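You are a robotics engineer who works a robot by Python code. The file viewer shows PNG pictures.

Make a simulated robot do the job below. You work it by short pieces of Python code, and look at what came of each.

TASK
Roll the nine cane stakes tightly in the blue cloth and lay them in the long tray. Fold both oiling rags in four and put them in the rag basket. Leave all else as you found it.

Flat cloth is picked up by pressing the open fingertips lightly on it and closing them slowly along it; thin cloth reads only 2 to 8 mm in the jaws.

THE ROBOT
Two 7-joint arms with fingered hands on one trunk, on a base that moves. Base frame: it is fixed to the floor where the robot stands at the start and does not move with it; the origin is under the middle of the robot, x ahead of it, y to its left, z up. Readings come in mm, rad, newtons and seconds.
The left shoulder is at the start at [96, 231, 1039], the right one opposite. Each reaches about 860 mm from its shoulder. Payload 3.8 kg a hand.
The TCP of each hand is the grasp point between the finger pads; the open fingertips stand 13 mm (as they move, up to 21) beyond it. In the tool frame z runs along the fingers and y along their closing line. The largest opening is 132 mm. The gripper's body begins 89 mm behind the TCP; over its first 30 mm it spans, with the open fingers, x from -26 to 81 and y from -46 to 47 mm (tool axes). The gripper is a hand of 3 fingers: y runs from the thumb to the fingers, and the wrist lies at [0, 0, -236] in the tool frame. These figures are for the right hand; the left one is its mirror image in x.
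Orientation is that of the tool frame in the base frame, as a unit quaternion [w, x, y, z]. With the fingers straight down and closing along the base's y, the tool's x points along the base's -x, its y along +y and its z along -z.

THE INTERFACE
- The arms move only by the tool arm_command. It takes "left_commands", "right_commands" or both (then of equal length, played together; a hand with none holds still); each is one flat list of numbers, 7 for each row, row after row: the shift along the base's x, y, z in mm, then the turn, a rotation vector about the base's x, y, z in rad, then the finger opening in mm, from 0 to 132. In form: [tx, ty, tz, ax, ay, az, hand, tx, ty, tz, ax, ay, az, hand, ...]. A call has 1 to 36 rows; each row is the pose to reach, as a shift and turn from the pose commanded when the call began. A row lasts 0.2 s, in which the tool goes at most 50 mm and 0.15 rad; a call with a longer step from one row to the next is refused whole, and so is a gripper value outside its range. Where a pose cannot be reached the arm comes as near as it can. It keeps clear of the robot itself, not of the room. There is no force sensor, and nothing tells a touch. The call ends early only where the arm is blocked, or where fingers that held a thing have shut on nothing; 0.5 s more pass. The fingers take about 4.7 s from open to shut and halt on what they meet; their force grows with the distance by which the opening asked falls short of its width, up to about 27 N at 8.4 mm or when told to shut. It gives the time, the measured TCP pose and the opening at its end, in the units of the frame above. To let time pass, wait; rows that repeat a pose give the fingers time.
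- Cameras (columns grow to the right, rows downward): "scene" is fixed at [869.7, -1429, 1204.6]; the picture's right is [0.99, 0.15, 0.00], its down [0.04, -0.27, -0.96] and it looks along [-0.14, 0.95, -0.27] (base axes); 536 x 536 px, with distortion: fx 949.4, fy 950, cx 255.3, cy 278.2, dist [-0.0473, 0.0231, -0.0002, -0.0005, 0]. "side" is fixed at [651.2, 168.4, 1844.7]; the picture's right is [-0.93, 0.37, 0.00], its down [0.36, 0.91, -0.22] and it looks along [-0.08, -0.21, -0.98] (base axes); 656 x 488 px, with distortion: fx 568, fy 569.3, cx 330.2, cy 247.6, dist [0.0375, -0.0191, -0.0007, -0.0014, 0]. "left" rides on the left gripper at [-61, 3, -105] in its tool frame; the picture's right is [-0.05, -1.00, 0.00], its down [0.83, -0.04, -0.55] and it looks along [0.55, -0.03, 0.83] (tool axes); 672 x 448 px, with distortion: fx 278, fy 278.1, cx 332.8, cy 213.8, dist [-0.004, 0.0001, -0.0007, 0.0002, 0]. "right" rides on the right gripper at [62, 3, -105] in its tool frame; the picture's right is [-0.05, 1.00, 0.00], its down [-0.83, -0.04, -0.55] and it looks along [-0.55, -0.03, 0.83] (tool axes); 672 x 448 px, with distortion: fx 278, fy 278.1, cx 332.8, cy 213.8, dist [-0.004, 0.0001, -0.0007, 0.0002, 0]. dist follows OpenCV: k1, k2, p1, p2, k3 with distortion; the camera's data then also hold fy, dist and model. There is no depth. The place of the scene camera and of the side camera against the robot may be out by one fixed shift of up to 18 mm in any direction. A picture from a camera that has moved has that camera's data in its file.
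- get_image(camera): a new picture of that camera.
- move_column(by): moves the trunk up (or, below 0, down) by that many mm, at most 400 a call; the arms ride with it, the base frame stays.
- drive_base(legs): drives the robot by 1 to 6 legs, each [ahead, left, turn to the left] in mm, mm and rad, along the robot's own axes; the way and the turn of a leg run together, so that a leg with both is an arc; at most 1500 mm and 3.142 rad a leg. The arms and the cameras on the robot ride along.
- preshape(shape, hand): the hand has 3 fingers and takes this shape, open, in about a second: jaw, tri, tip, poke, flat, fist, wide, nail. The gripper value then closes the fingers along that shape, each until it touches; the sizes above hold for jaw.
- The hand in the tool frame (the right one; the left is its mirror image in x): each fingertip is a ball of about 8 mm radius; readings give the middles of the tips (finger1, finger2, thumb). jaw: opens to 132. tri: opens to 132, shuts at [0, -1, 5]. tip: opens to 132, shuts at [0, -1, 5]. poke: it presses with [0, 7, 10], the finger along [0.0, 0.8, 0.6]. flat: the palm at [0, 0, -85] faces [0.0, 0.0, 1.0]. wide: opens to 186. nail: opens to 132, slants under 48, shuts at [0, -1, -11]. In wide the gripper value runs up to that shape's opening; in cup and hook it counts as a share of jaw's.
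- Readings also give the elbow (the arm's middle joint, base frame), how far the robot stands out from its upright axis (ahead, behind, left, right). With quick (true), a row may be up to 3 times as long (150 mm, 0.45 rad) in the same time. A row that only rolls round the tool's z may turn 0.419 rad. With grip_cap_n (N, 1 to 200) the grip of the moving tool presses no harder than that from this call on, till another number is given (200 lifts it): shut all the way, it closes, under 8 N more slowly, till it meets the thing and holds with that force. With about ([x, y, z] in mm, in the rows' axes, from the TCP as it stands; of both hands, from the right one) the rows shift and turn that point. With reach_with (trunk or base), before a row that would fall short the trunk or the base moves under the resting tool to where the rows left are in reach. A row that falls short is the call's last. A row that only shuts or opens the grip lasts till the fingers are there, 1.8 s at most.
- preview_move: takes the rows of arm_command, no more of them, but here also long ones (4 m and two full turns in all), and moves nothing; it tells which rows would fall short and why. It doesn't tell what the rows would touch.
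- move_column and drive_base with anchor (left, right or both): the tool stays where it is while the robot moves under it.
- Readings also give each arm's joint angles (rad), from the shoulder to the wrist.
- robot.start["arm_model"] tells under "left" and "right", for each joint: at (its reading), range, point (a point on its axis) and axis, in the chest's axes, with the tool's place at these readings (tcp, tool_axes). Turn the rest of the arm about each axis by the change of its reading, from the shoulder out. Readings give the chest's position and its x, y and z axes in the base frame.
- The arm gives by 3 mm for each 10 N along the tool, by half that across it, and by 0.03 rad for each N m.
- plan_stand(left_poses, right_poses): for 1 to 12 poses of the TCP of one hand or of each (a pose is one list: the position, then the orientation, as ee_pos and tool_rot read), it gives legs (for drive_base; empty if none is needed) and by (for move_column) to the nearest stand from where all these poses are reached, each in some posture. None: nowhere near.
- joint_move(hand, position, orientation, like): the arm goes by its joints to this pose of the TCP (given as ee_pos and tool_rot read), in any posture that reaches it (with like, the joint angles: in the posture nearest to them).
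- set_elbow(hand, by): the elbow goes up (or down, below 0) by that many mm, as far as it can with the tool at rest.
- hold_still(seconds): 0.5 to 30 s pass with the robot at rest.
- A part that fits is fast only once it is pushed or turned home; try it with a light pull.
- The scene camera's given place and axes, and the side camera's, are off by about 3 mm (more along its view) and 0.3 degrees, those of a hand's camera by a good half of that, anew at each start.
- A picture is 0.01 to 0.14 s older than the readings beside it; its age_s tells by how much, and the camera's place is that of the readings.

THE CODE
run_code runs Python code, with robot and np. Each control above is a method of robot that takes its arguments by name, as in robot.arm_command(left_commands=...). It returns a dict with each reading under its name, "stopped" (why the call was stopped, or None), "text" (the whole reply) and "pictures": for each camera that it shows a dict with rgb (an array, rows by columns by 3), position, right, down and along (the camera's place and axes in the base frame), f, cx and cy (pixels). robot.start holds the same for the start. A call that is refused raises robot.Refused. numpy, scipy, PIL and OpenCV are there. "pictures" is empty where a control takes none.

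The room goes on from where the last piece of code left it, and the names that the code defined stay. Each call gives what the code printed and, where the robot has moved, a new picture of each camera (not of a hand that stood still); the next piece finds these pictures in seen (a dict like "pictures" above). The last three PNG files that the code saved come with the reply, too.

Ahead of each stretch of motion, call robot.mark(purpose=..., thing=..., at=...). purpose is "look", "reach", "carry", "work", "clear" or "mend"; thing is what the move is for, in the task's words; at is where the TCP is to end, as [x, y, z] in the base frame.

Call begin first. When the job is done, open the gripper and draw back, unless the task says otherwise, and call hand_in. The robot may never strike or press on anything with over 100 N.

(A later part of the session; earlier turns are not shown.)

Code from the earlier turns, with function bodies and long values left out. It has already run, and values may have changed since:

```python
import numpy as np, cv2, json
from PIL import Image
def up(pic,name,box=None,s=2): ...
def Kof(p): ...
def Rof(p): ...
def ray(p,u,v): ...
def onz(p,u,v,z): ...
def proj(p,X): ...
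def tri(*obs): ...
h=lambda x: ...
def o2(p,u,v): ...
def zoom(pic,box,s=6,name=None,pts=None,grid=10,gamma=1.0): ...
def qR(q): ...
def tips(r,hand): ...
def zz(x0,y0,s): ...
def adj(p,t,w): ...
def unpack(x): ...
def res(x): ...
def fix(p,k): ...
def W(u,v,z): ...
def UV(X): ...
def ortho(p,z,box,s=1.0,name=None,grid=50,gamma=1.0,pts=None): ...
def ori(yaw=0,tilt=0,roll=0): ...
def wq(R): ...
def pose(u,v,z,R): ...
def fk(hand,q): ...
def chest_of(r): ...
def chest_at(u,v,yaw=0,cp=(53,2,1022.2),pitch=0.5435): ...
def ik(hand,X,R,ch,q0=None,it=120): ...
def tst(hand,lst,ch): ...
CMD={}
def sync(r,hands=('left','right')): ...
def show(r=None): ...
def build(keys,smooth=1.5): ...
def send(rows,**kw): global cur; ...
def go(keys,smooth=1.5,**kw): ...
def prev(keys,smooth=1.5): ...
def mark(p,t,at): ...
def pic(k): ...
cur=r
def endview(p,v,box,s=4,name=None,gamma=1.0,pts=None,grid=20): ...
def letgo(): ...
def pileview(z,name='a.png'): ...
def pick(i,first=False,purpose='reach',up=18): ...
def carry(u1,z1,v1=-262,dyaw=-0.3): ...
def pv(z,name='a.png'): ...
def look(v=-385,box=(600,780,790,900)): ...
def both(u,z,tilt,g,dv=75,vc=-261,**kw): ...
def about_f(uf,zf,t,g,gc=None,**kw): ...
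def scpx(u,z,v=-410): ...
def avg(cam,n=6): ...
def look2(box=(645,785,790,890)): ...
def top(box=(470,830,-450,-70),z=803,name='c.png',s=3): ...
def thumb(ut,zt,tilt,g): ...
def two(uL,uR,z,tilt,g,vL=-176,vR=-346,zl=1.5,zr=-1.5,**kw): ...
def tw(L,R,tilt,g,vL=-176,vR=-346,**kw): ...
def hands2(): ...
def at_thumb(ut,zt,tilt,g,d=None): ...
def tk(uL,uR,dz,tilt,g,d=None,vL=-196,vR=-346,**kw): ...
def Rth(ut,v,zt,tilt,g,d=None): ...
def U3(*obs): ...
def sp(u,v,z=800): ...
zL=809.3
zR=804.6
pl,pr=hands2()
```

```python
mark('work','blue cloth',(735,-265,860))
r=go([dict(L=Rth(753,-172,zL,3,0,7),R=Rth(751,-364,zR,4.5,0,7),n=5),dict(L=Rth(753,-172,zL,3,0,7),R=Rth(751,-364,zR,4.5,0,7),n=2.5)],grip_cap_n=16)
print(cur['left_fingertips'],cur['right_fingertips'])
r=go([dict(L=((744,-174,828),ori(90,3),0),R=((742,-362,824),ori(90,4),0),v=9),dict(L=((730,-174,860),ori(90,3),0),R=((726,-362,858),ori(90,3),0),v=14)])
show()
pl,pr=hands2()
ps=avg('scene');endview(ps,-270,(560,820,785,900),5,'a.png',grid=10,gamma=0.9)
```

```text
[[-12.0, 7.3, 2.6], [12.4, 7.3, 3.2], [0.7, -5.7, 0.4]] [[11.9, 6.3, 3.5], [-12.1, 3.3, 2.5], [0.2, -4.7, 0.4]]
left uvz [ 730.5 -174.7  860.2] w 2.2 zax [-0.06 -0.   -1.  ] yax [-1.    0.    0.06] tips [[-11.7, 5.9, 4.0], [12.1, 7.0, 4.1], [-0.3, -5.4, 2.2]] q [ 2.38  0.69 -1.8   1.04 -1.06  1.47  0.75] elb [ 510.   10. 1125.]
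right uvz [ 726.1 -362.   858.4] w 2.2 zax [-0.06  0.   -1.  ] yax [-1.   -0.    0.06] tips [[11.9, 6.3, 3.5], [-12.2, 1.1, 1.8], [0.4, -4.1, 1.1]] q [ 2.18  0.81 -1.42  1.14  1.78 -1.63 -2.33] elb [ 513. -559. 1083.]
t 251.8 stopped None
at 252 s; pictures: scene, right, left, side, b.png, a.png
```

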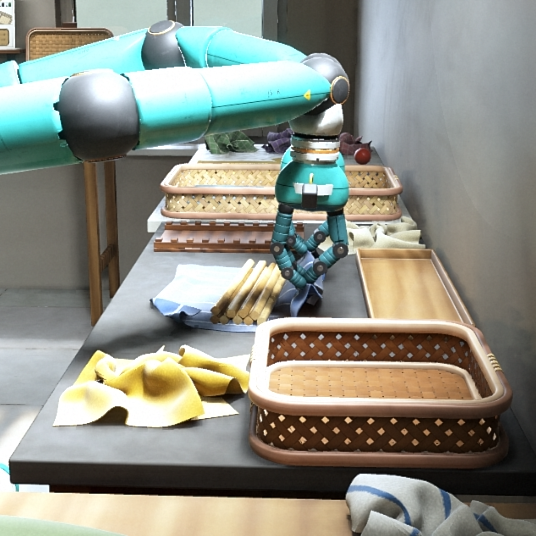

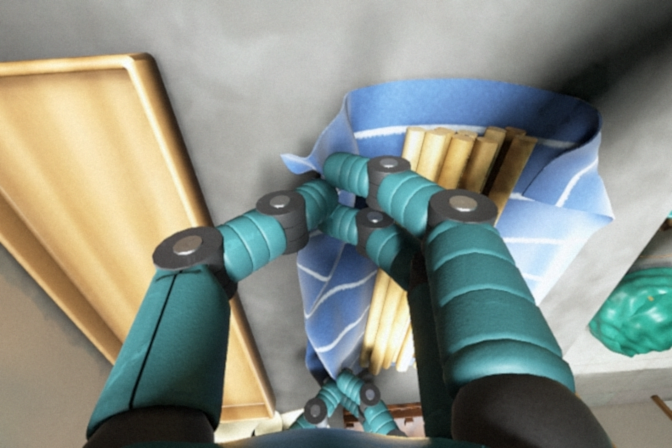

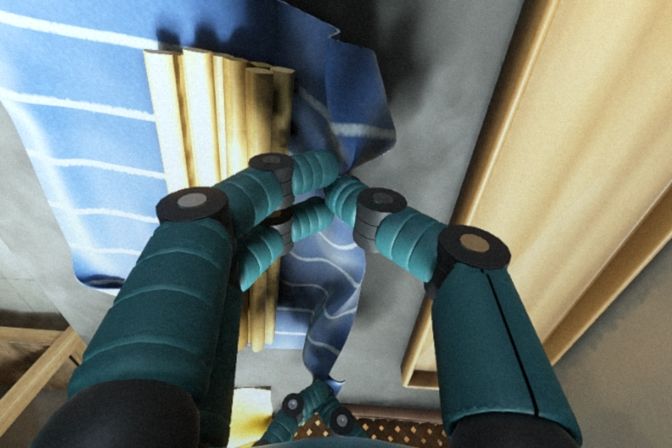

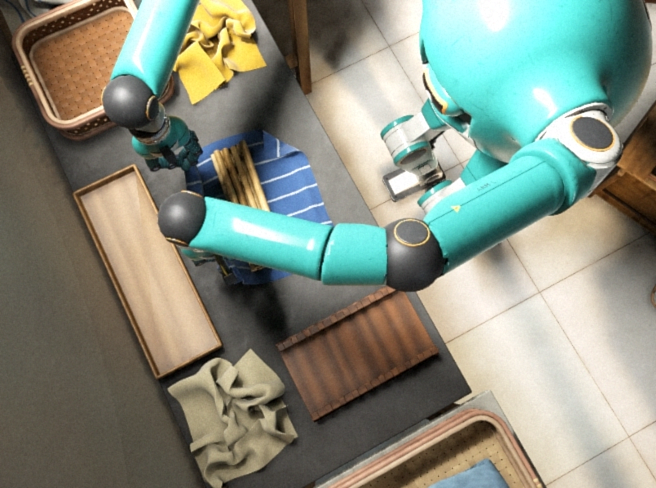

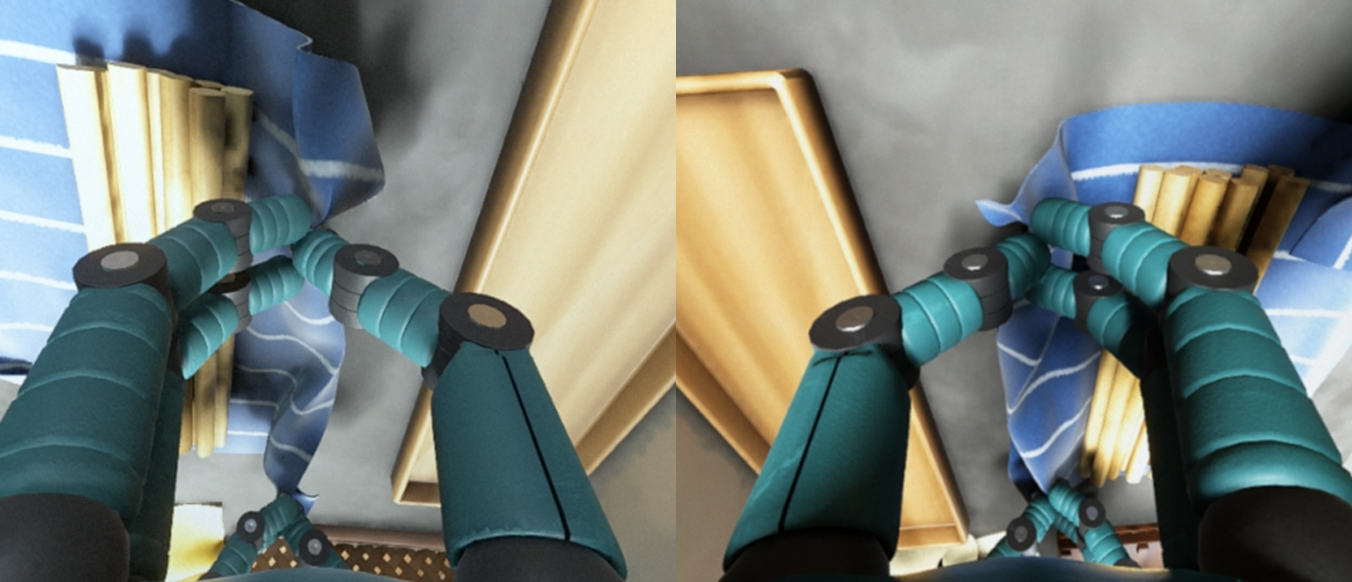

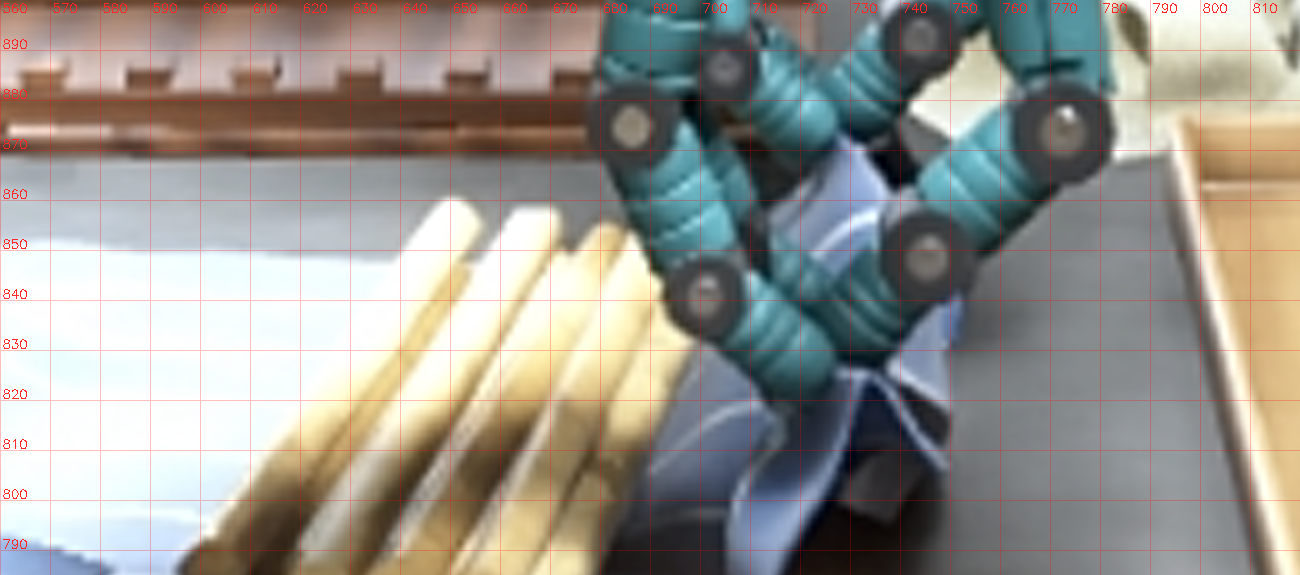

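```python
ps=avg('scene',6)
Image.fromarray(zoom(ps,(250,220,350,330),10,gamma=0.7,grid=10)).save('a.png')
Image.fromarray(np.hstack([zoom(pl,(260,0,420,400),3,gamma=0.6,grid=20),zoom(pr,(260,48,420,448),3,gamma=0.9,grid=20)])).save('b.png')
top((480,830,-450,-70),803,s=3)
```

```text
at 252 s; pictures: a.png, b.png, c.png
```

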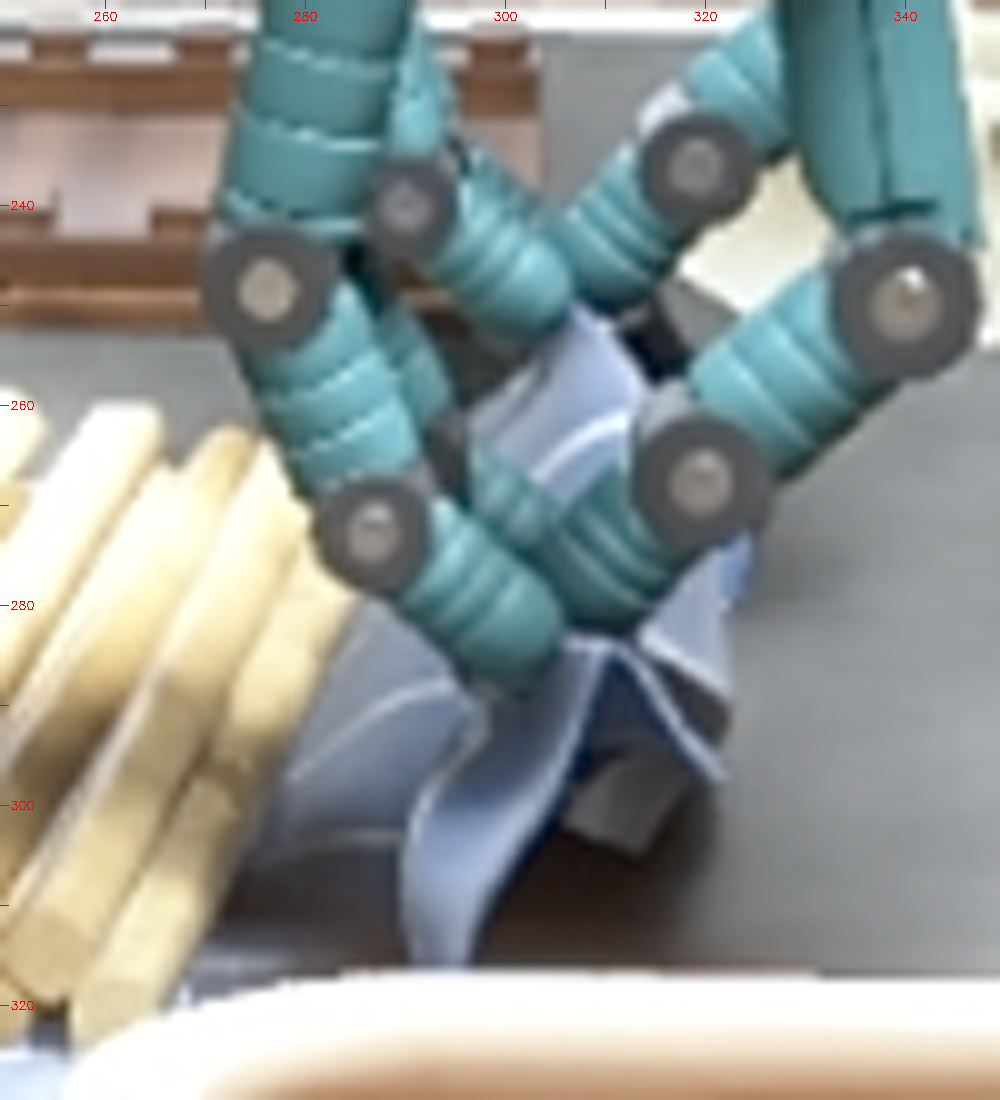

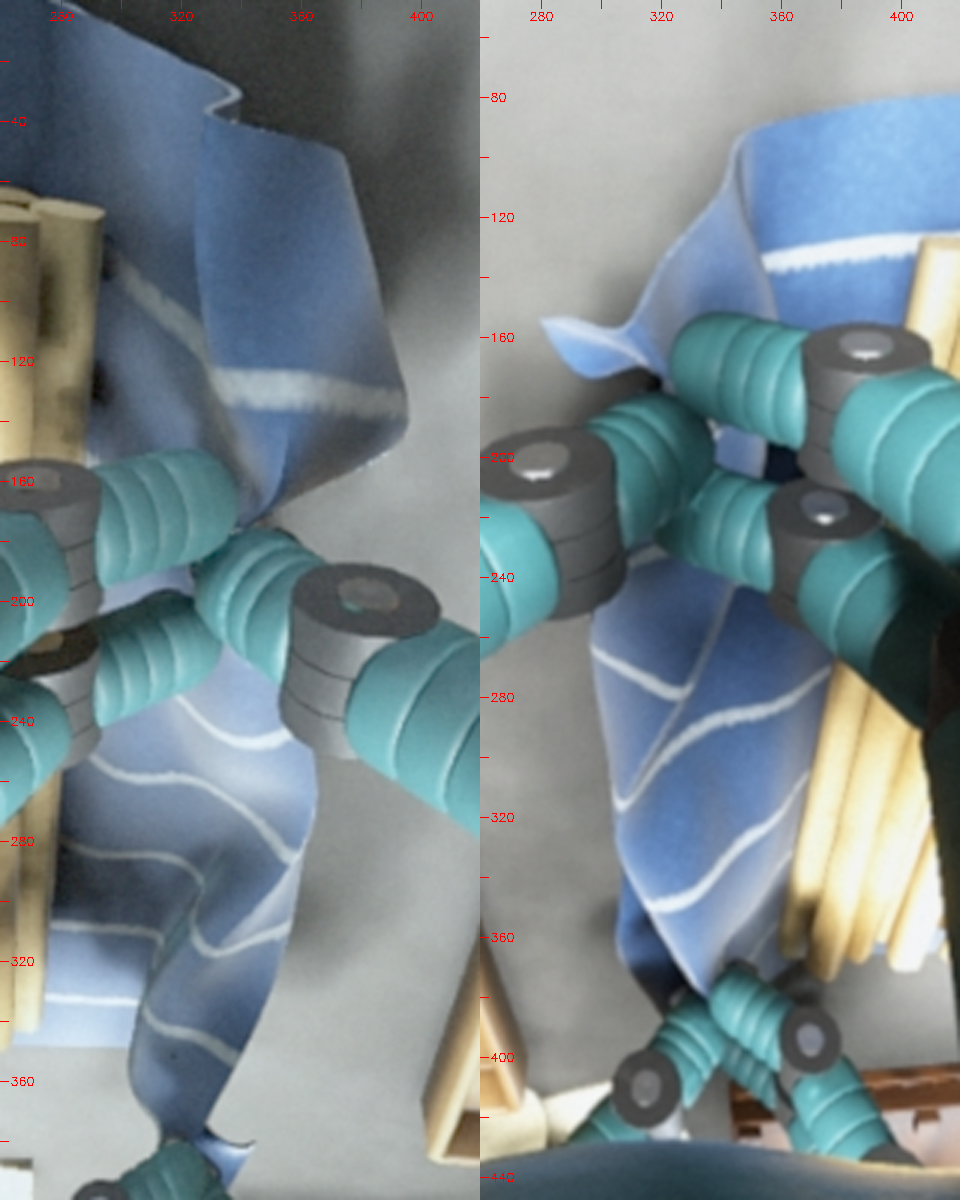

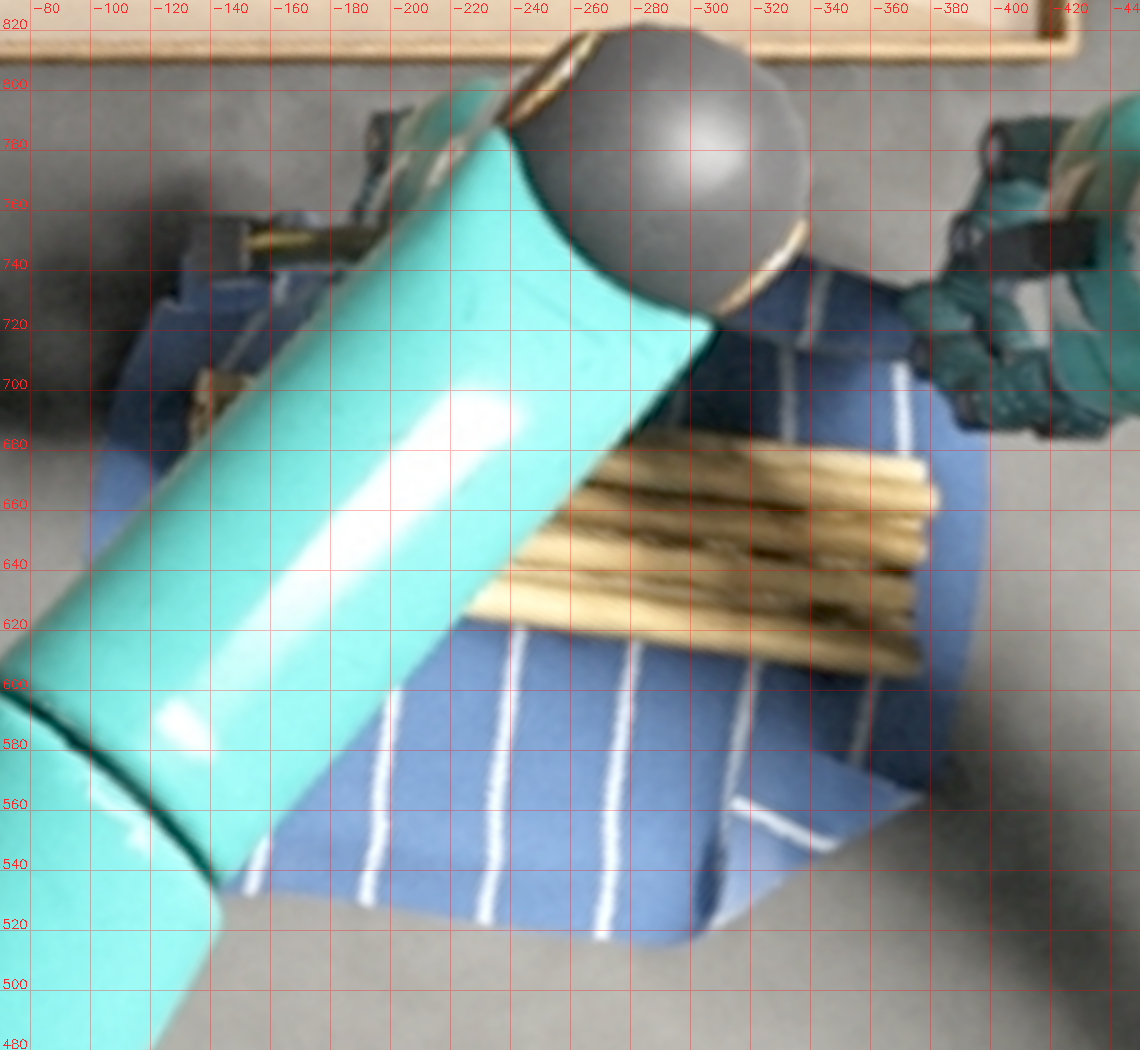

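```python
mark('work','blue cloth',(682,-268,900))
r=go([dict(L=((700,-172,870),ori(90,0),0),R=((678,-364,897),ori(90,0),0),v=18),
      dict(L=((690,-172,888),ori(90,0),0),R=((668,-364,915),ori(90,0),0),v=7)])
show()
pl,pr=hands2()
ps=avg('scene');endview(ps,-378,(560,760,790,930),6,'a.png',grid=10,gamma=0.9)
```

```text
left uvz [ 690.6 -172.7  888.2] w 2.2 zax [ 0.  0. -1.] yax [-1.  0. -0.] tips [[-11.7, 5.9, 4.0], [12.1, 7.0, 4.1], [-0.3, -5.4, 2.2]] q [ 2.49  0.83 -1.83  1.34 -1.07  1.39  0.91] elb [ 491.   45. 1164.]
right uvz [ 667.9 -364.3  915.1] w 2.2 zax [-0.  0. -1.] yax [-1. -0.  0.] tips [[11.9, 6.3, 3.5], [-12.2, 1.1, 1.8], [0.4, -4.1, 1.1]] q [ 2.25  0.98 -1.35  1.49  1.82 -1.67 -2.11] elb [ 493. -604. 1114.]
t 253.7 stopped None
at 254 s; pictures: scene, right, left, side, b.png, a.png
```

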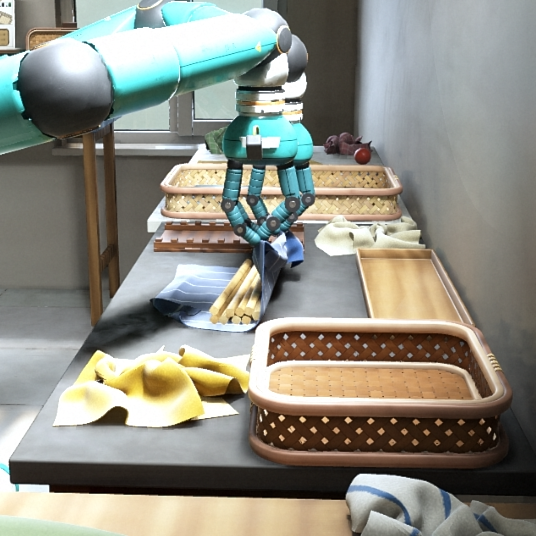

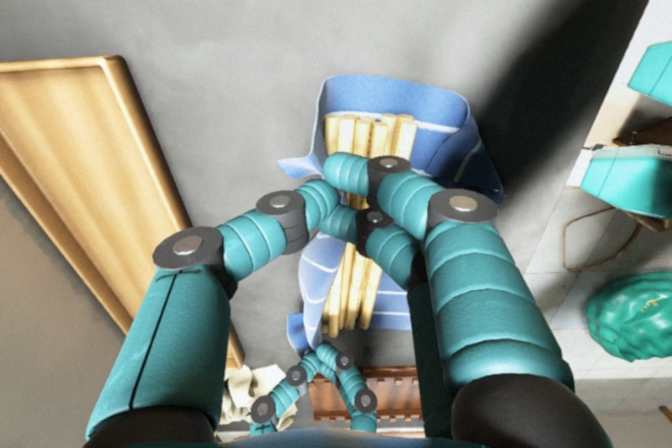

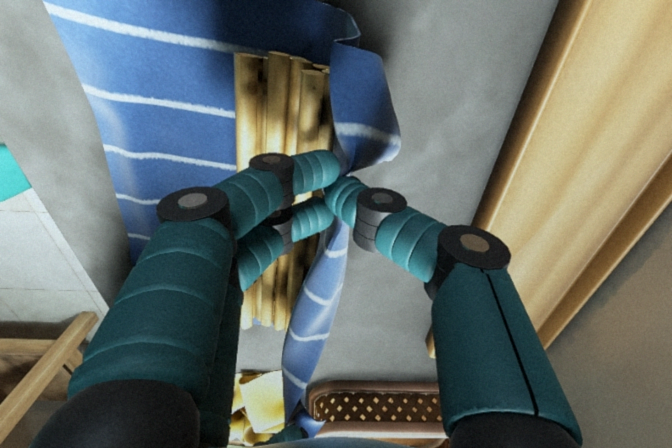

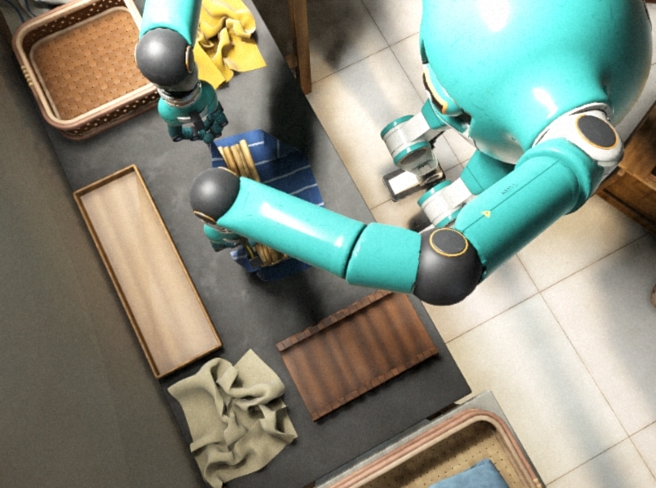

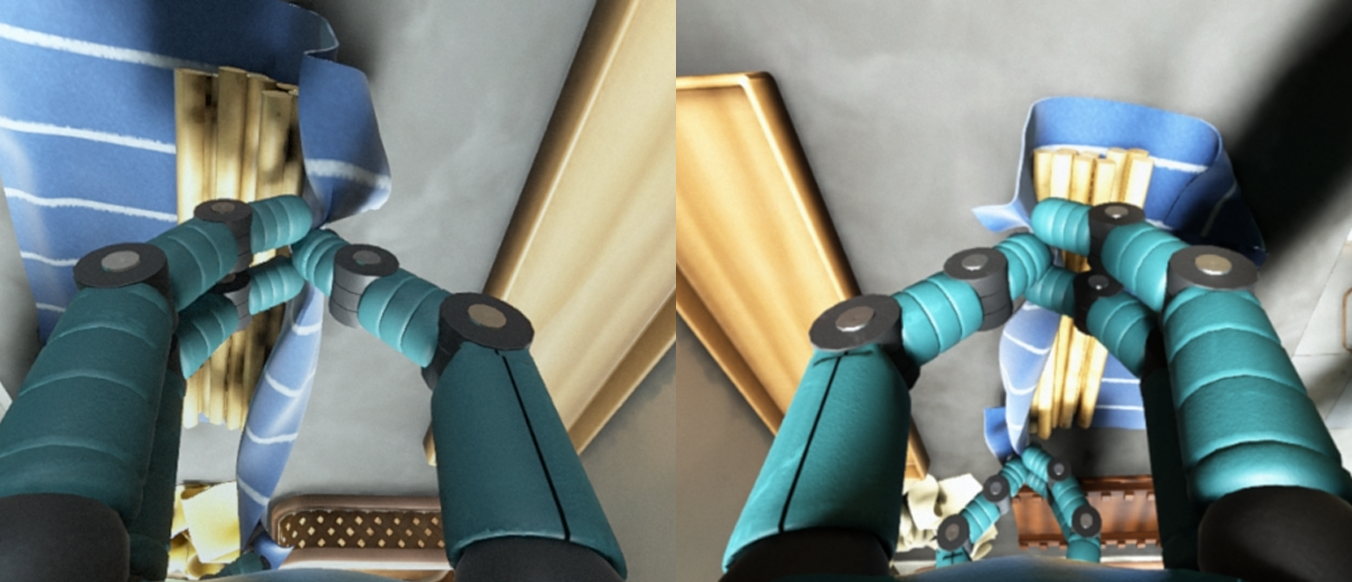

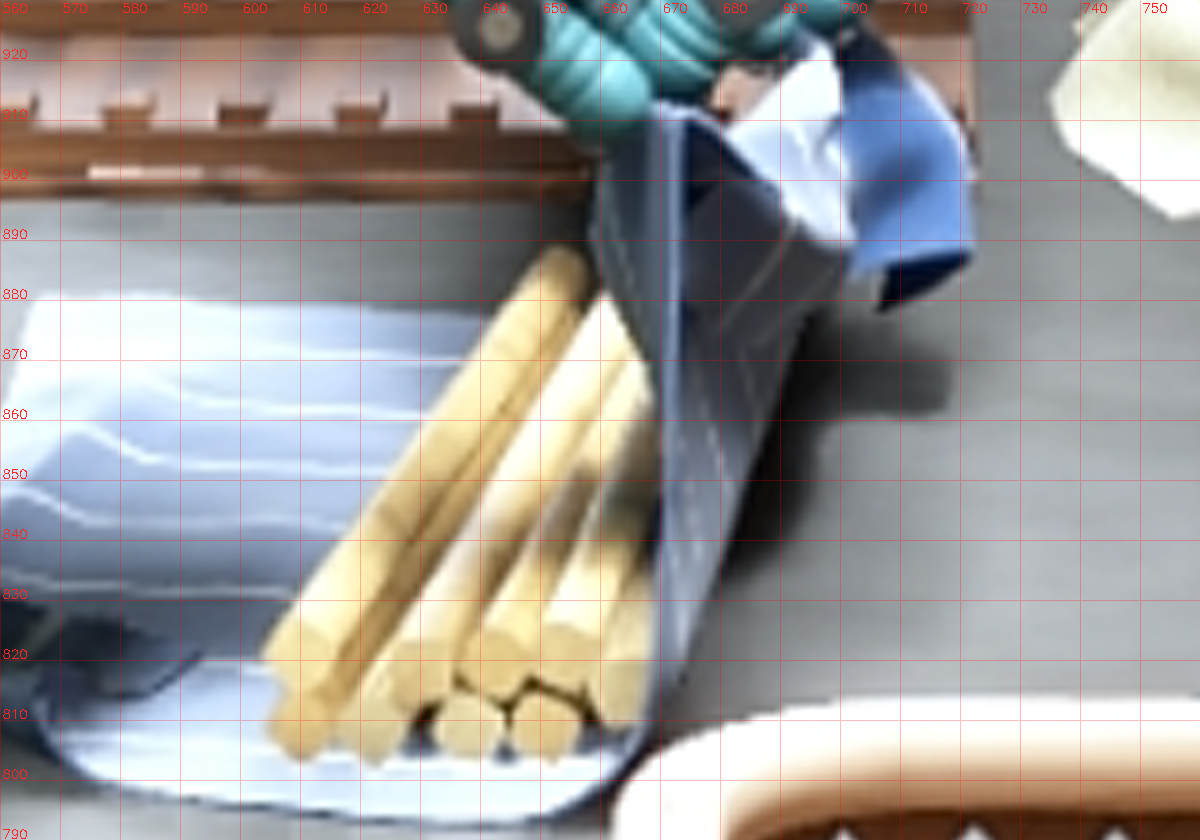

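```python
r=go([dict(L=((678,-172,908),ori(90,0),0),R=((654,-364,934),ori(90,0),0),v=6)])
show()
pl,pr=hands2()
ps=avg('scene');endview(ps,-378,(560,760,790,950),6,'a.png',grid=10,gamma=0.9)
```

```text
left uvz [ 678.2 -172.7  908.1] w 2.2 zax [-0.  0. -1.] yax [-1.  0.  0.] tips [[-11.7, 5.9, 4.0], [12.1, 7.0, 4.1], [-0.3, -5.4, 2.2]] q [ 2.53  0.85 -1.82  1.39 -1.06  1.42  0.94] elb [ 483.   52. 1175.]
right uvz [ 653.9 -363.9  934.2] w 2.2 zax [-0.  0. -1.] yax [-1. -0.  0.] tips [[11.9, 6.3, 3.5], [-12.2, 1.1, 1.8], [0.4, -4.1, 1.1]] q [ 2.29  1.   -1.36  1.53  1.86 -1.7  -2.08] elb [ 487. -607. 1126.]
t 255.5 stopped None
at 256 s; pictures: scene, right, left, side, b.png, a.png
```

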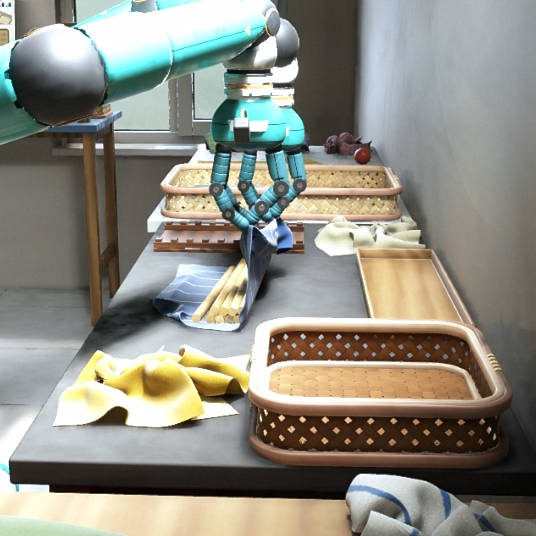

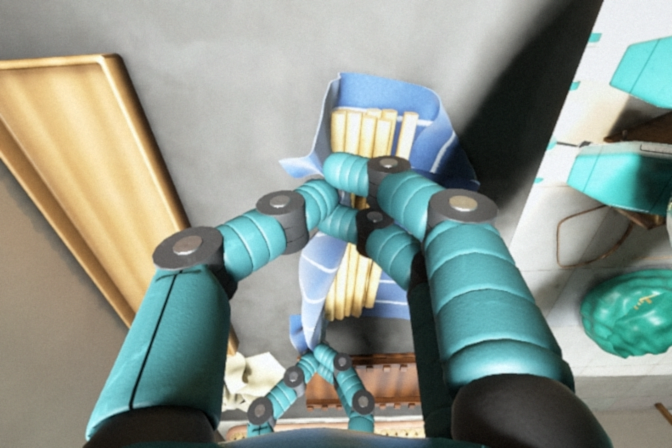

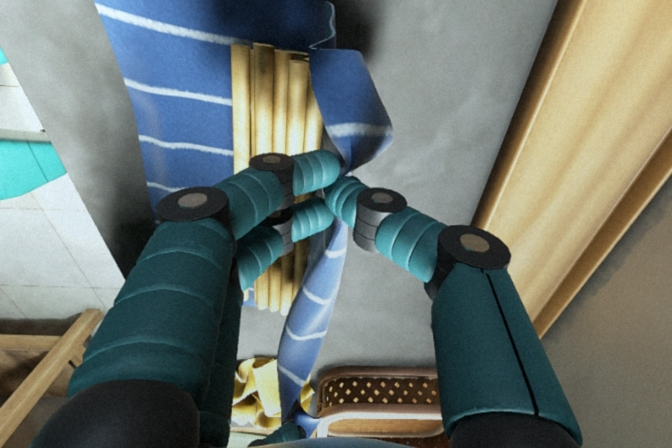

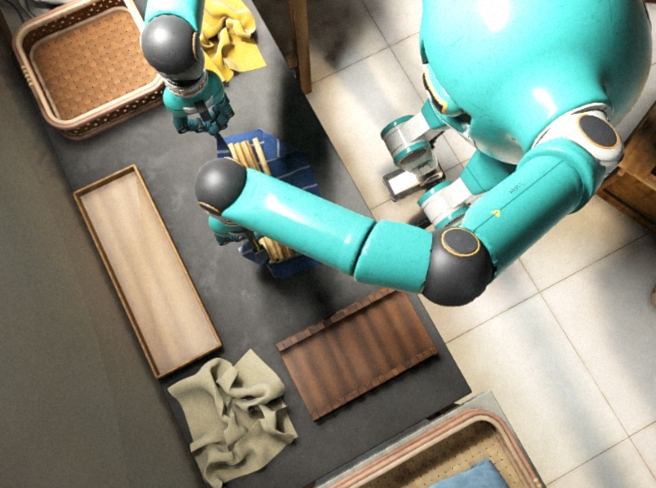

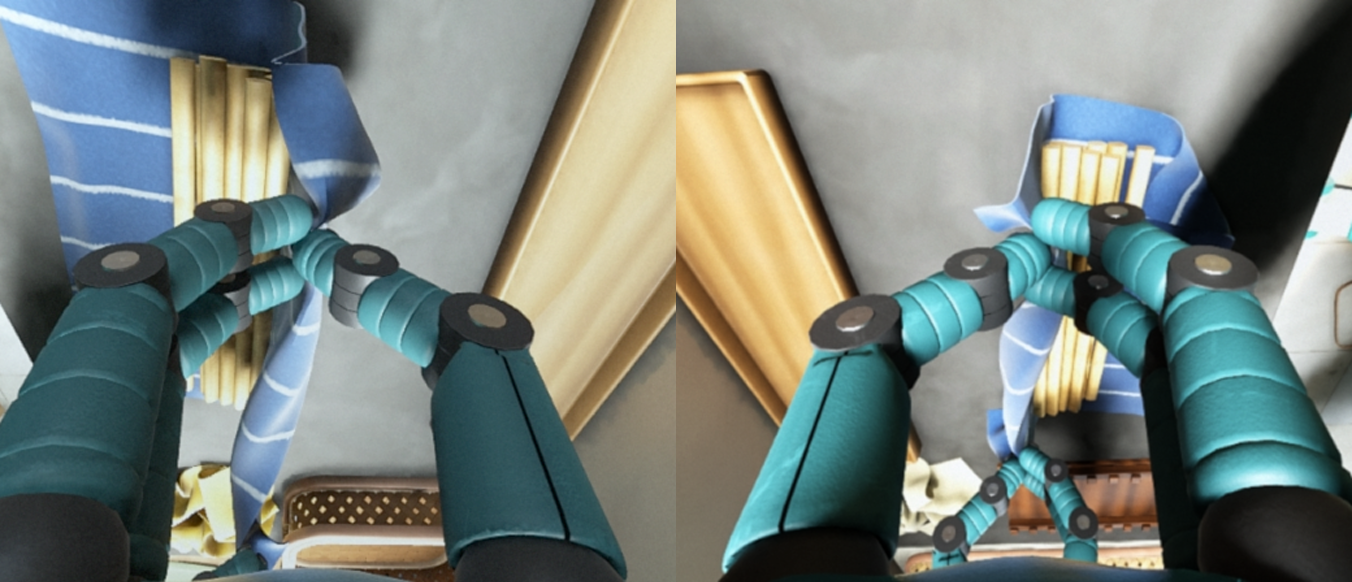

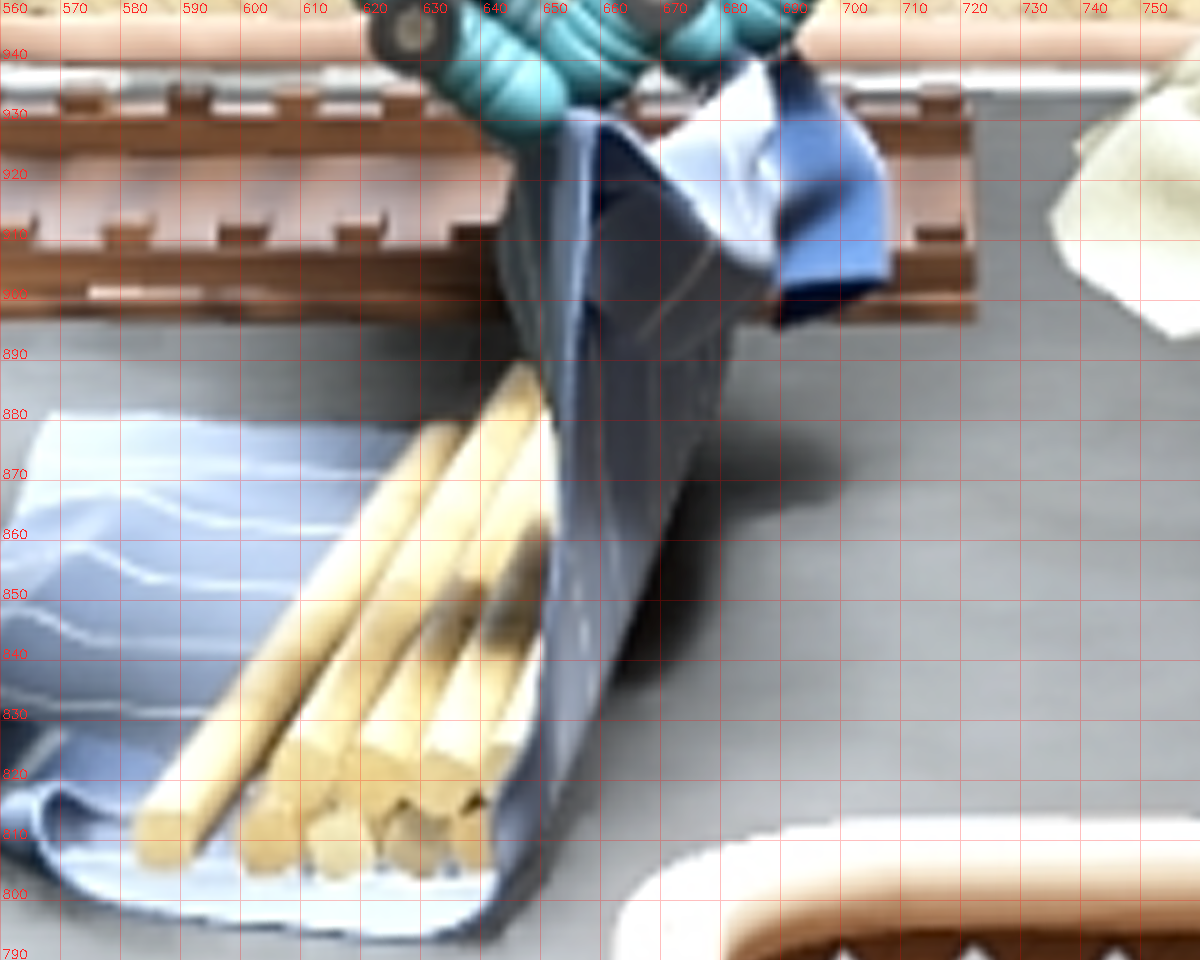

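```python
mark('work','blue cloth',(764,-268,816))
o0=ori(90,0)
r=go([dict(L=((712,-172,899),o0,0),R=((700,-364,922),o0,0),v=22),
      dict(L=((743,-172,878),o0,0),R=((739,-364,893),o0,0),v=24),
      dict(L=((766,-172,846),o0,0),R=((768,-364,847),o0,0),v=22),
      dict(L=((765,-172,821),o0,0),R=((767,-364,817),o0,0),v=12)])
mark('clear','blue cloth',(740,-268,870))
r=go([dict(L=((765,-172,821),o0,16),R=((767,-364,817),o0,16),n=3),
      dict(L=((762,-172,862),o0,20),R=((764,-364,862),o0,20),v=20)])
mark('reach','blue cloth',(560,-225,875))
r=go([dict(L=((660,-160,885),ori(84,-2),26),R=((650,-340,885),ori(84,-2),26),v=40),
      dict(L=((565,-140,875),ori(84,-2),28),R=((545,-300,875),ori(84,-2),28),v=36)])
show()
pl,pr=hands2()
top((480,830,-450,-50),803,s=3)
ps=avg('scene');endview(ps,-378,(500,760,790,900),5,'a.png',grid=10,gamma=0.9)
```

```text
left uvz [ 564.6 -140.9  875.2] w 27.0 zax [ 0.04  0.   -1.  ] yax [-0.99  0.1  -0.04] tips [[-11.7, 21.1, 5.1], [12.2, 21.7, 6.2], [0.1, -22.5, 4.0]] q [ 2.59  1.11 -1.86  2.   -1.19  1.25  1.18] elb [ 446.  125. 1190.]
right uvz [ 544.3 -299.7  874.9] w 27.4 zax [ 0.04  0.   -1.  ] yax [-0.99  0.1  -0.04] tips [[12.1, 22.1, 4.4], [-12.0, 21.7, 5.0], [-0.6, -22.8, 4.3]] q [ 2.26  0.96 -1.37  1.98  1.79 -1.53 -1.51] elb [ 494. -596. 1115.]
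t 262.8 stopped None
at 263 s; pictures: scene, right, left, side, b.png, c.png, a.png
```

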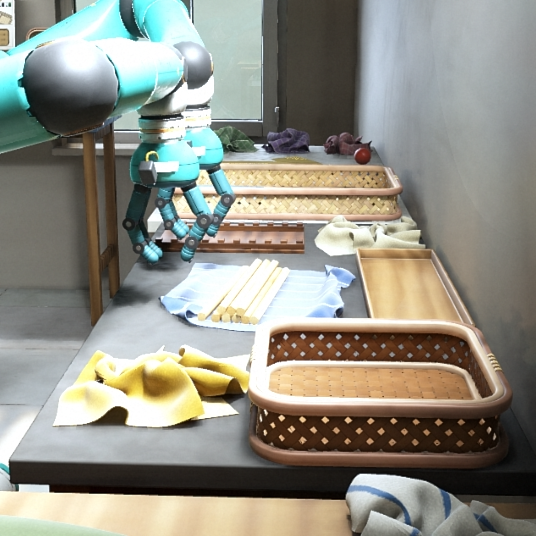

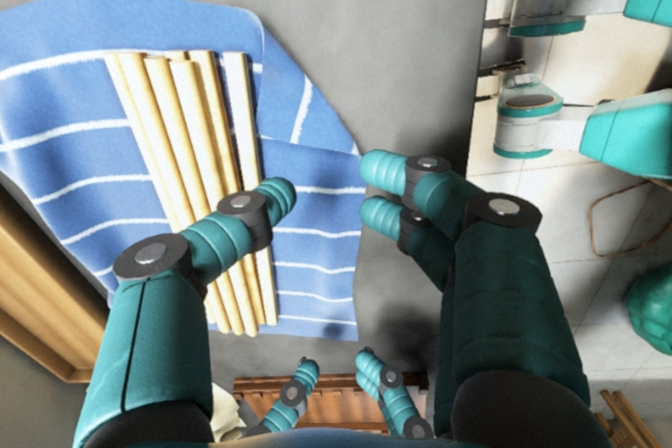

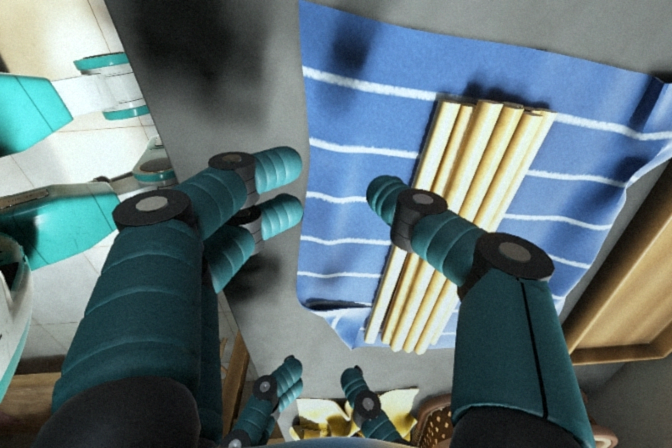

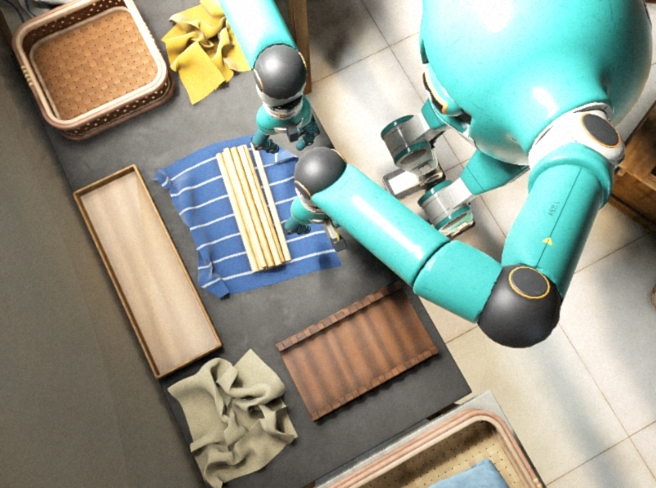

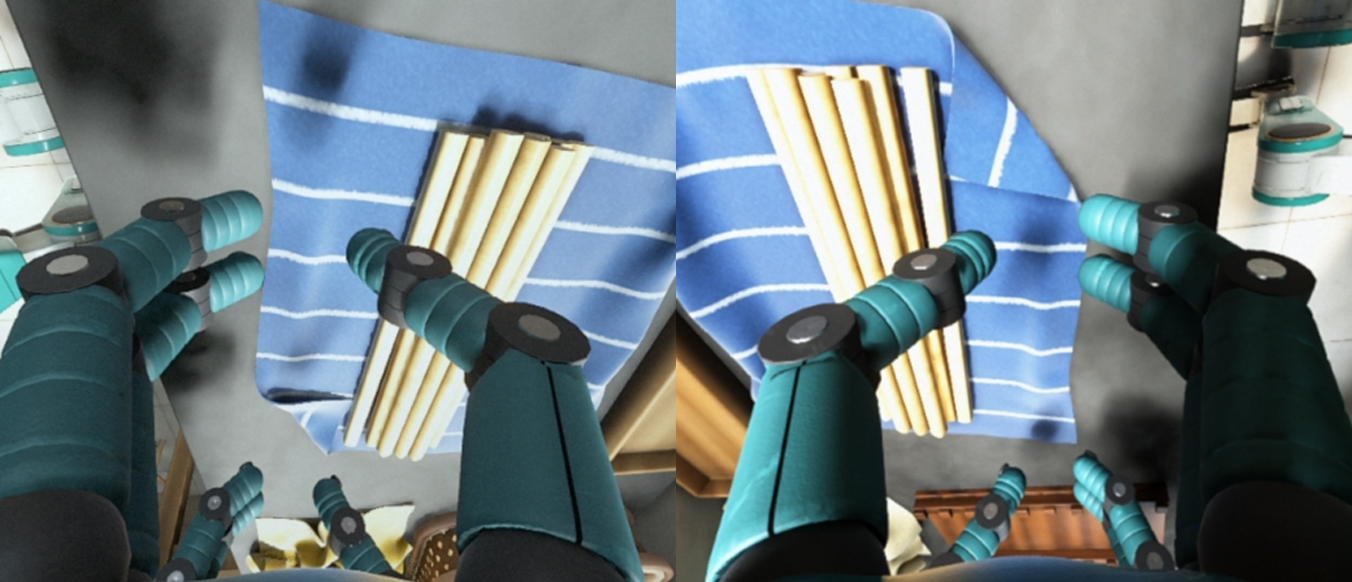

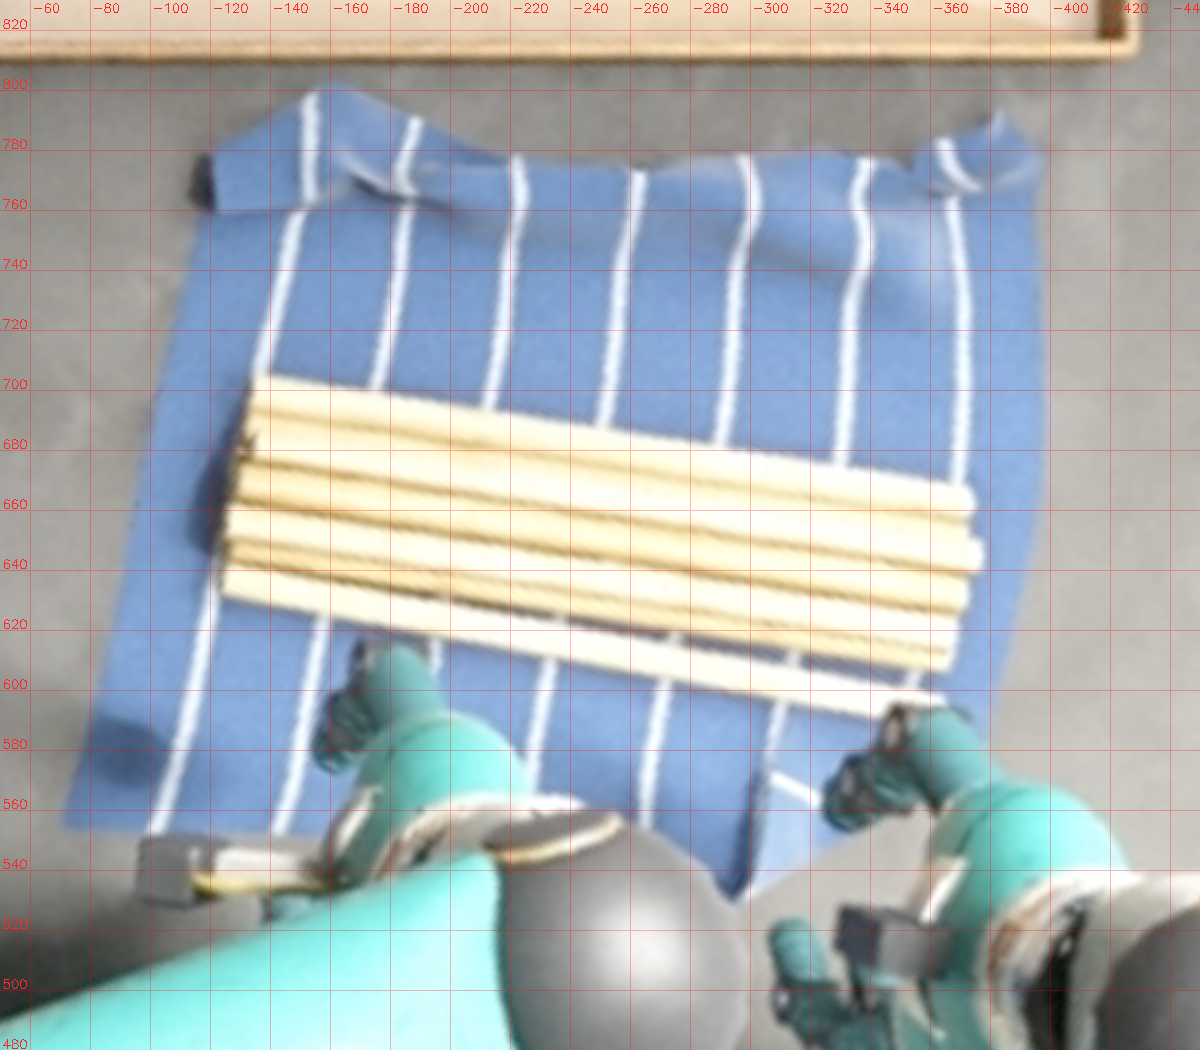

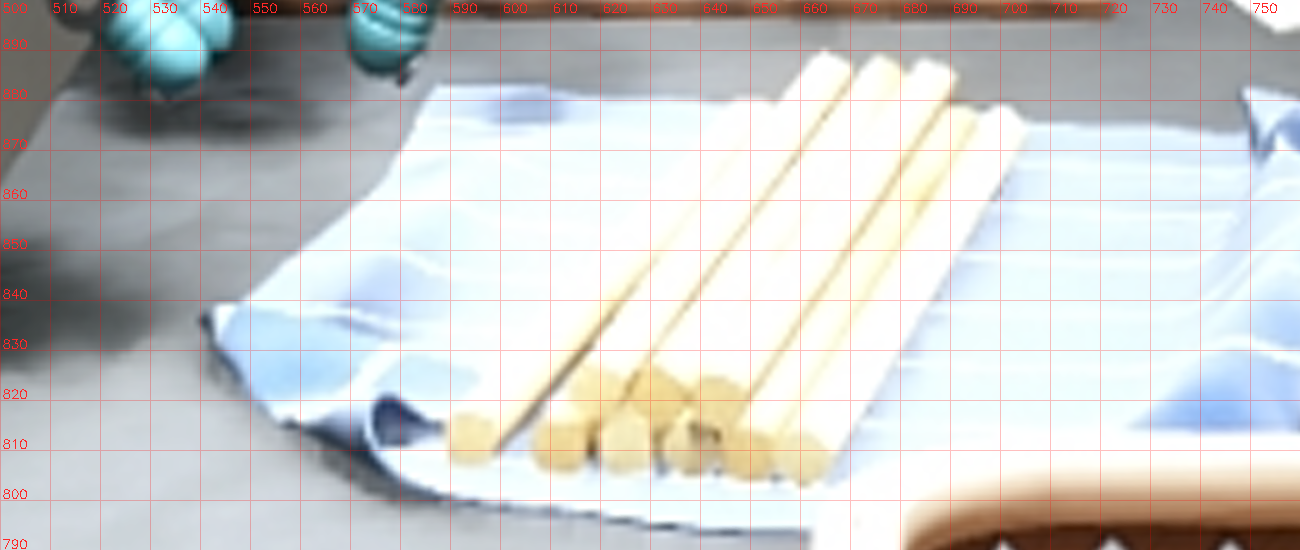

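```python
a=ortho(pl,804,(510,680,-330,-60),4,grid=10,gamma=0.9)
b=ortho(pr,800.5,(510,680,-400,-130),4,grid=10,gamma=1.2)
Image.fromarray(np.vstack([a,b])).save('a.png')
def Rtip(which,P,tilt,g,yaw=90,d=None,zt=None):
    d=(g+17.5)/2 if d is None else d
    R=ori(yaw,tilt)
    loc=np.array([0,d,5.0 if zt is None else zt]) if which=='f' else np.array([0,-d,4.0 if zt is None else zt])
    return (tuple(UV(W(*P)-R.apply(loc))),R,g)
print(Rtip('f',(556,-135,808),-3,20,82)[0])
```

```text
(np.float64(574.2804003582172), np.float64(-137.60949564300125), np.float64(813.9648969171686))
at 263 s; pictures: a.png
```

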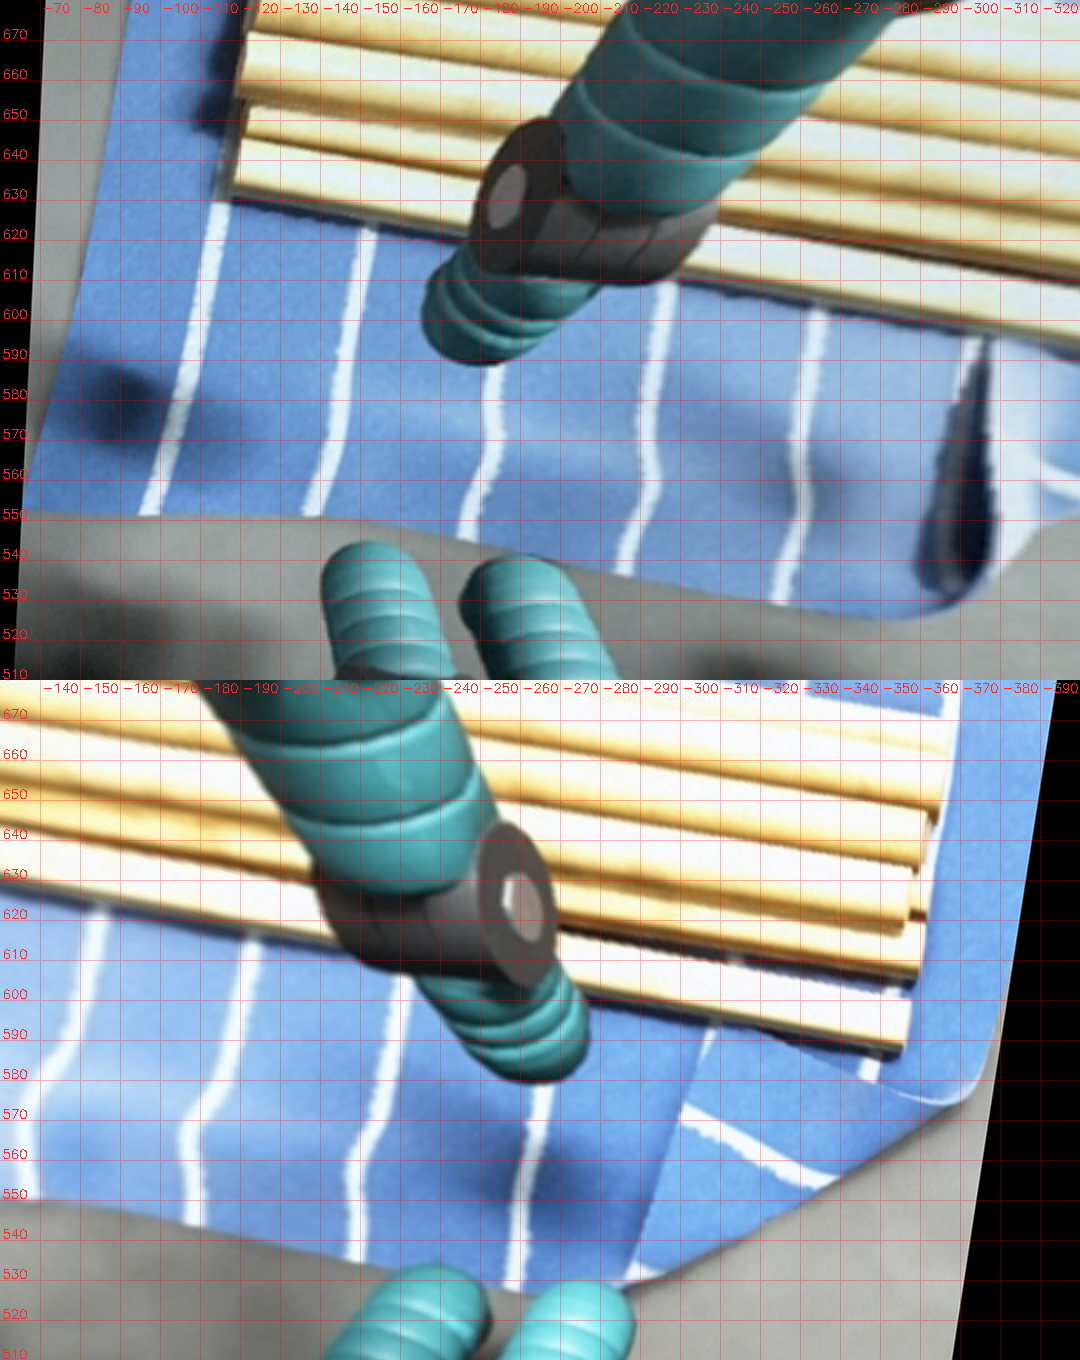

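```python
mark('reach','blue cloth',(562,-208,812))
PL=np.array([555.5,-140,808.]);PR=np.array([532.,-270,804.3]);yw=82
def fkey(du,dz,tilt,g,d=None,zt=None,**kw):
    e=np.array([np.cos(np.radians(yw-90)),np.sin(np.radians(yw-90)),0])
    return dict(L=Rtip('f',PL+e*du+[0,0,dz],tilt,g,yw,d,zt),R=Rtip('f',PR+e*du+[0,0,dz],tilt,g,yw,d,zt),**kw)
r=go([fkey(0,16,-3,20,v=22),fkey(0,0,-3,20,v=7),fkey(0,0,-3,20,n=0.7)])
for h in('left','right'): print(np.array([UV(t) for t in tips(cur,h)]).round(1))
pl,pr=hands2()
```

```text
[[ 557.7 -129.6  810.5]
 [ 554.5 -152.6  810.5]
 [ 592.4 -146.2  813.6]]
[[ 531.2 -281.3  807.1]
 [ 535.5 -257.9  808.2]
 [ 569.2 -274.1  810.2]]
at 265 s; pictures: scene, right, left, side, b.png
```

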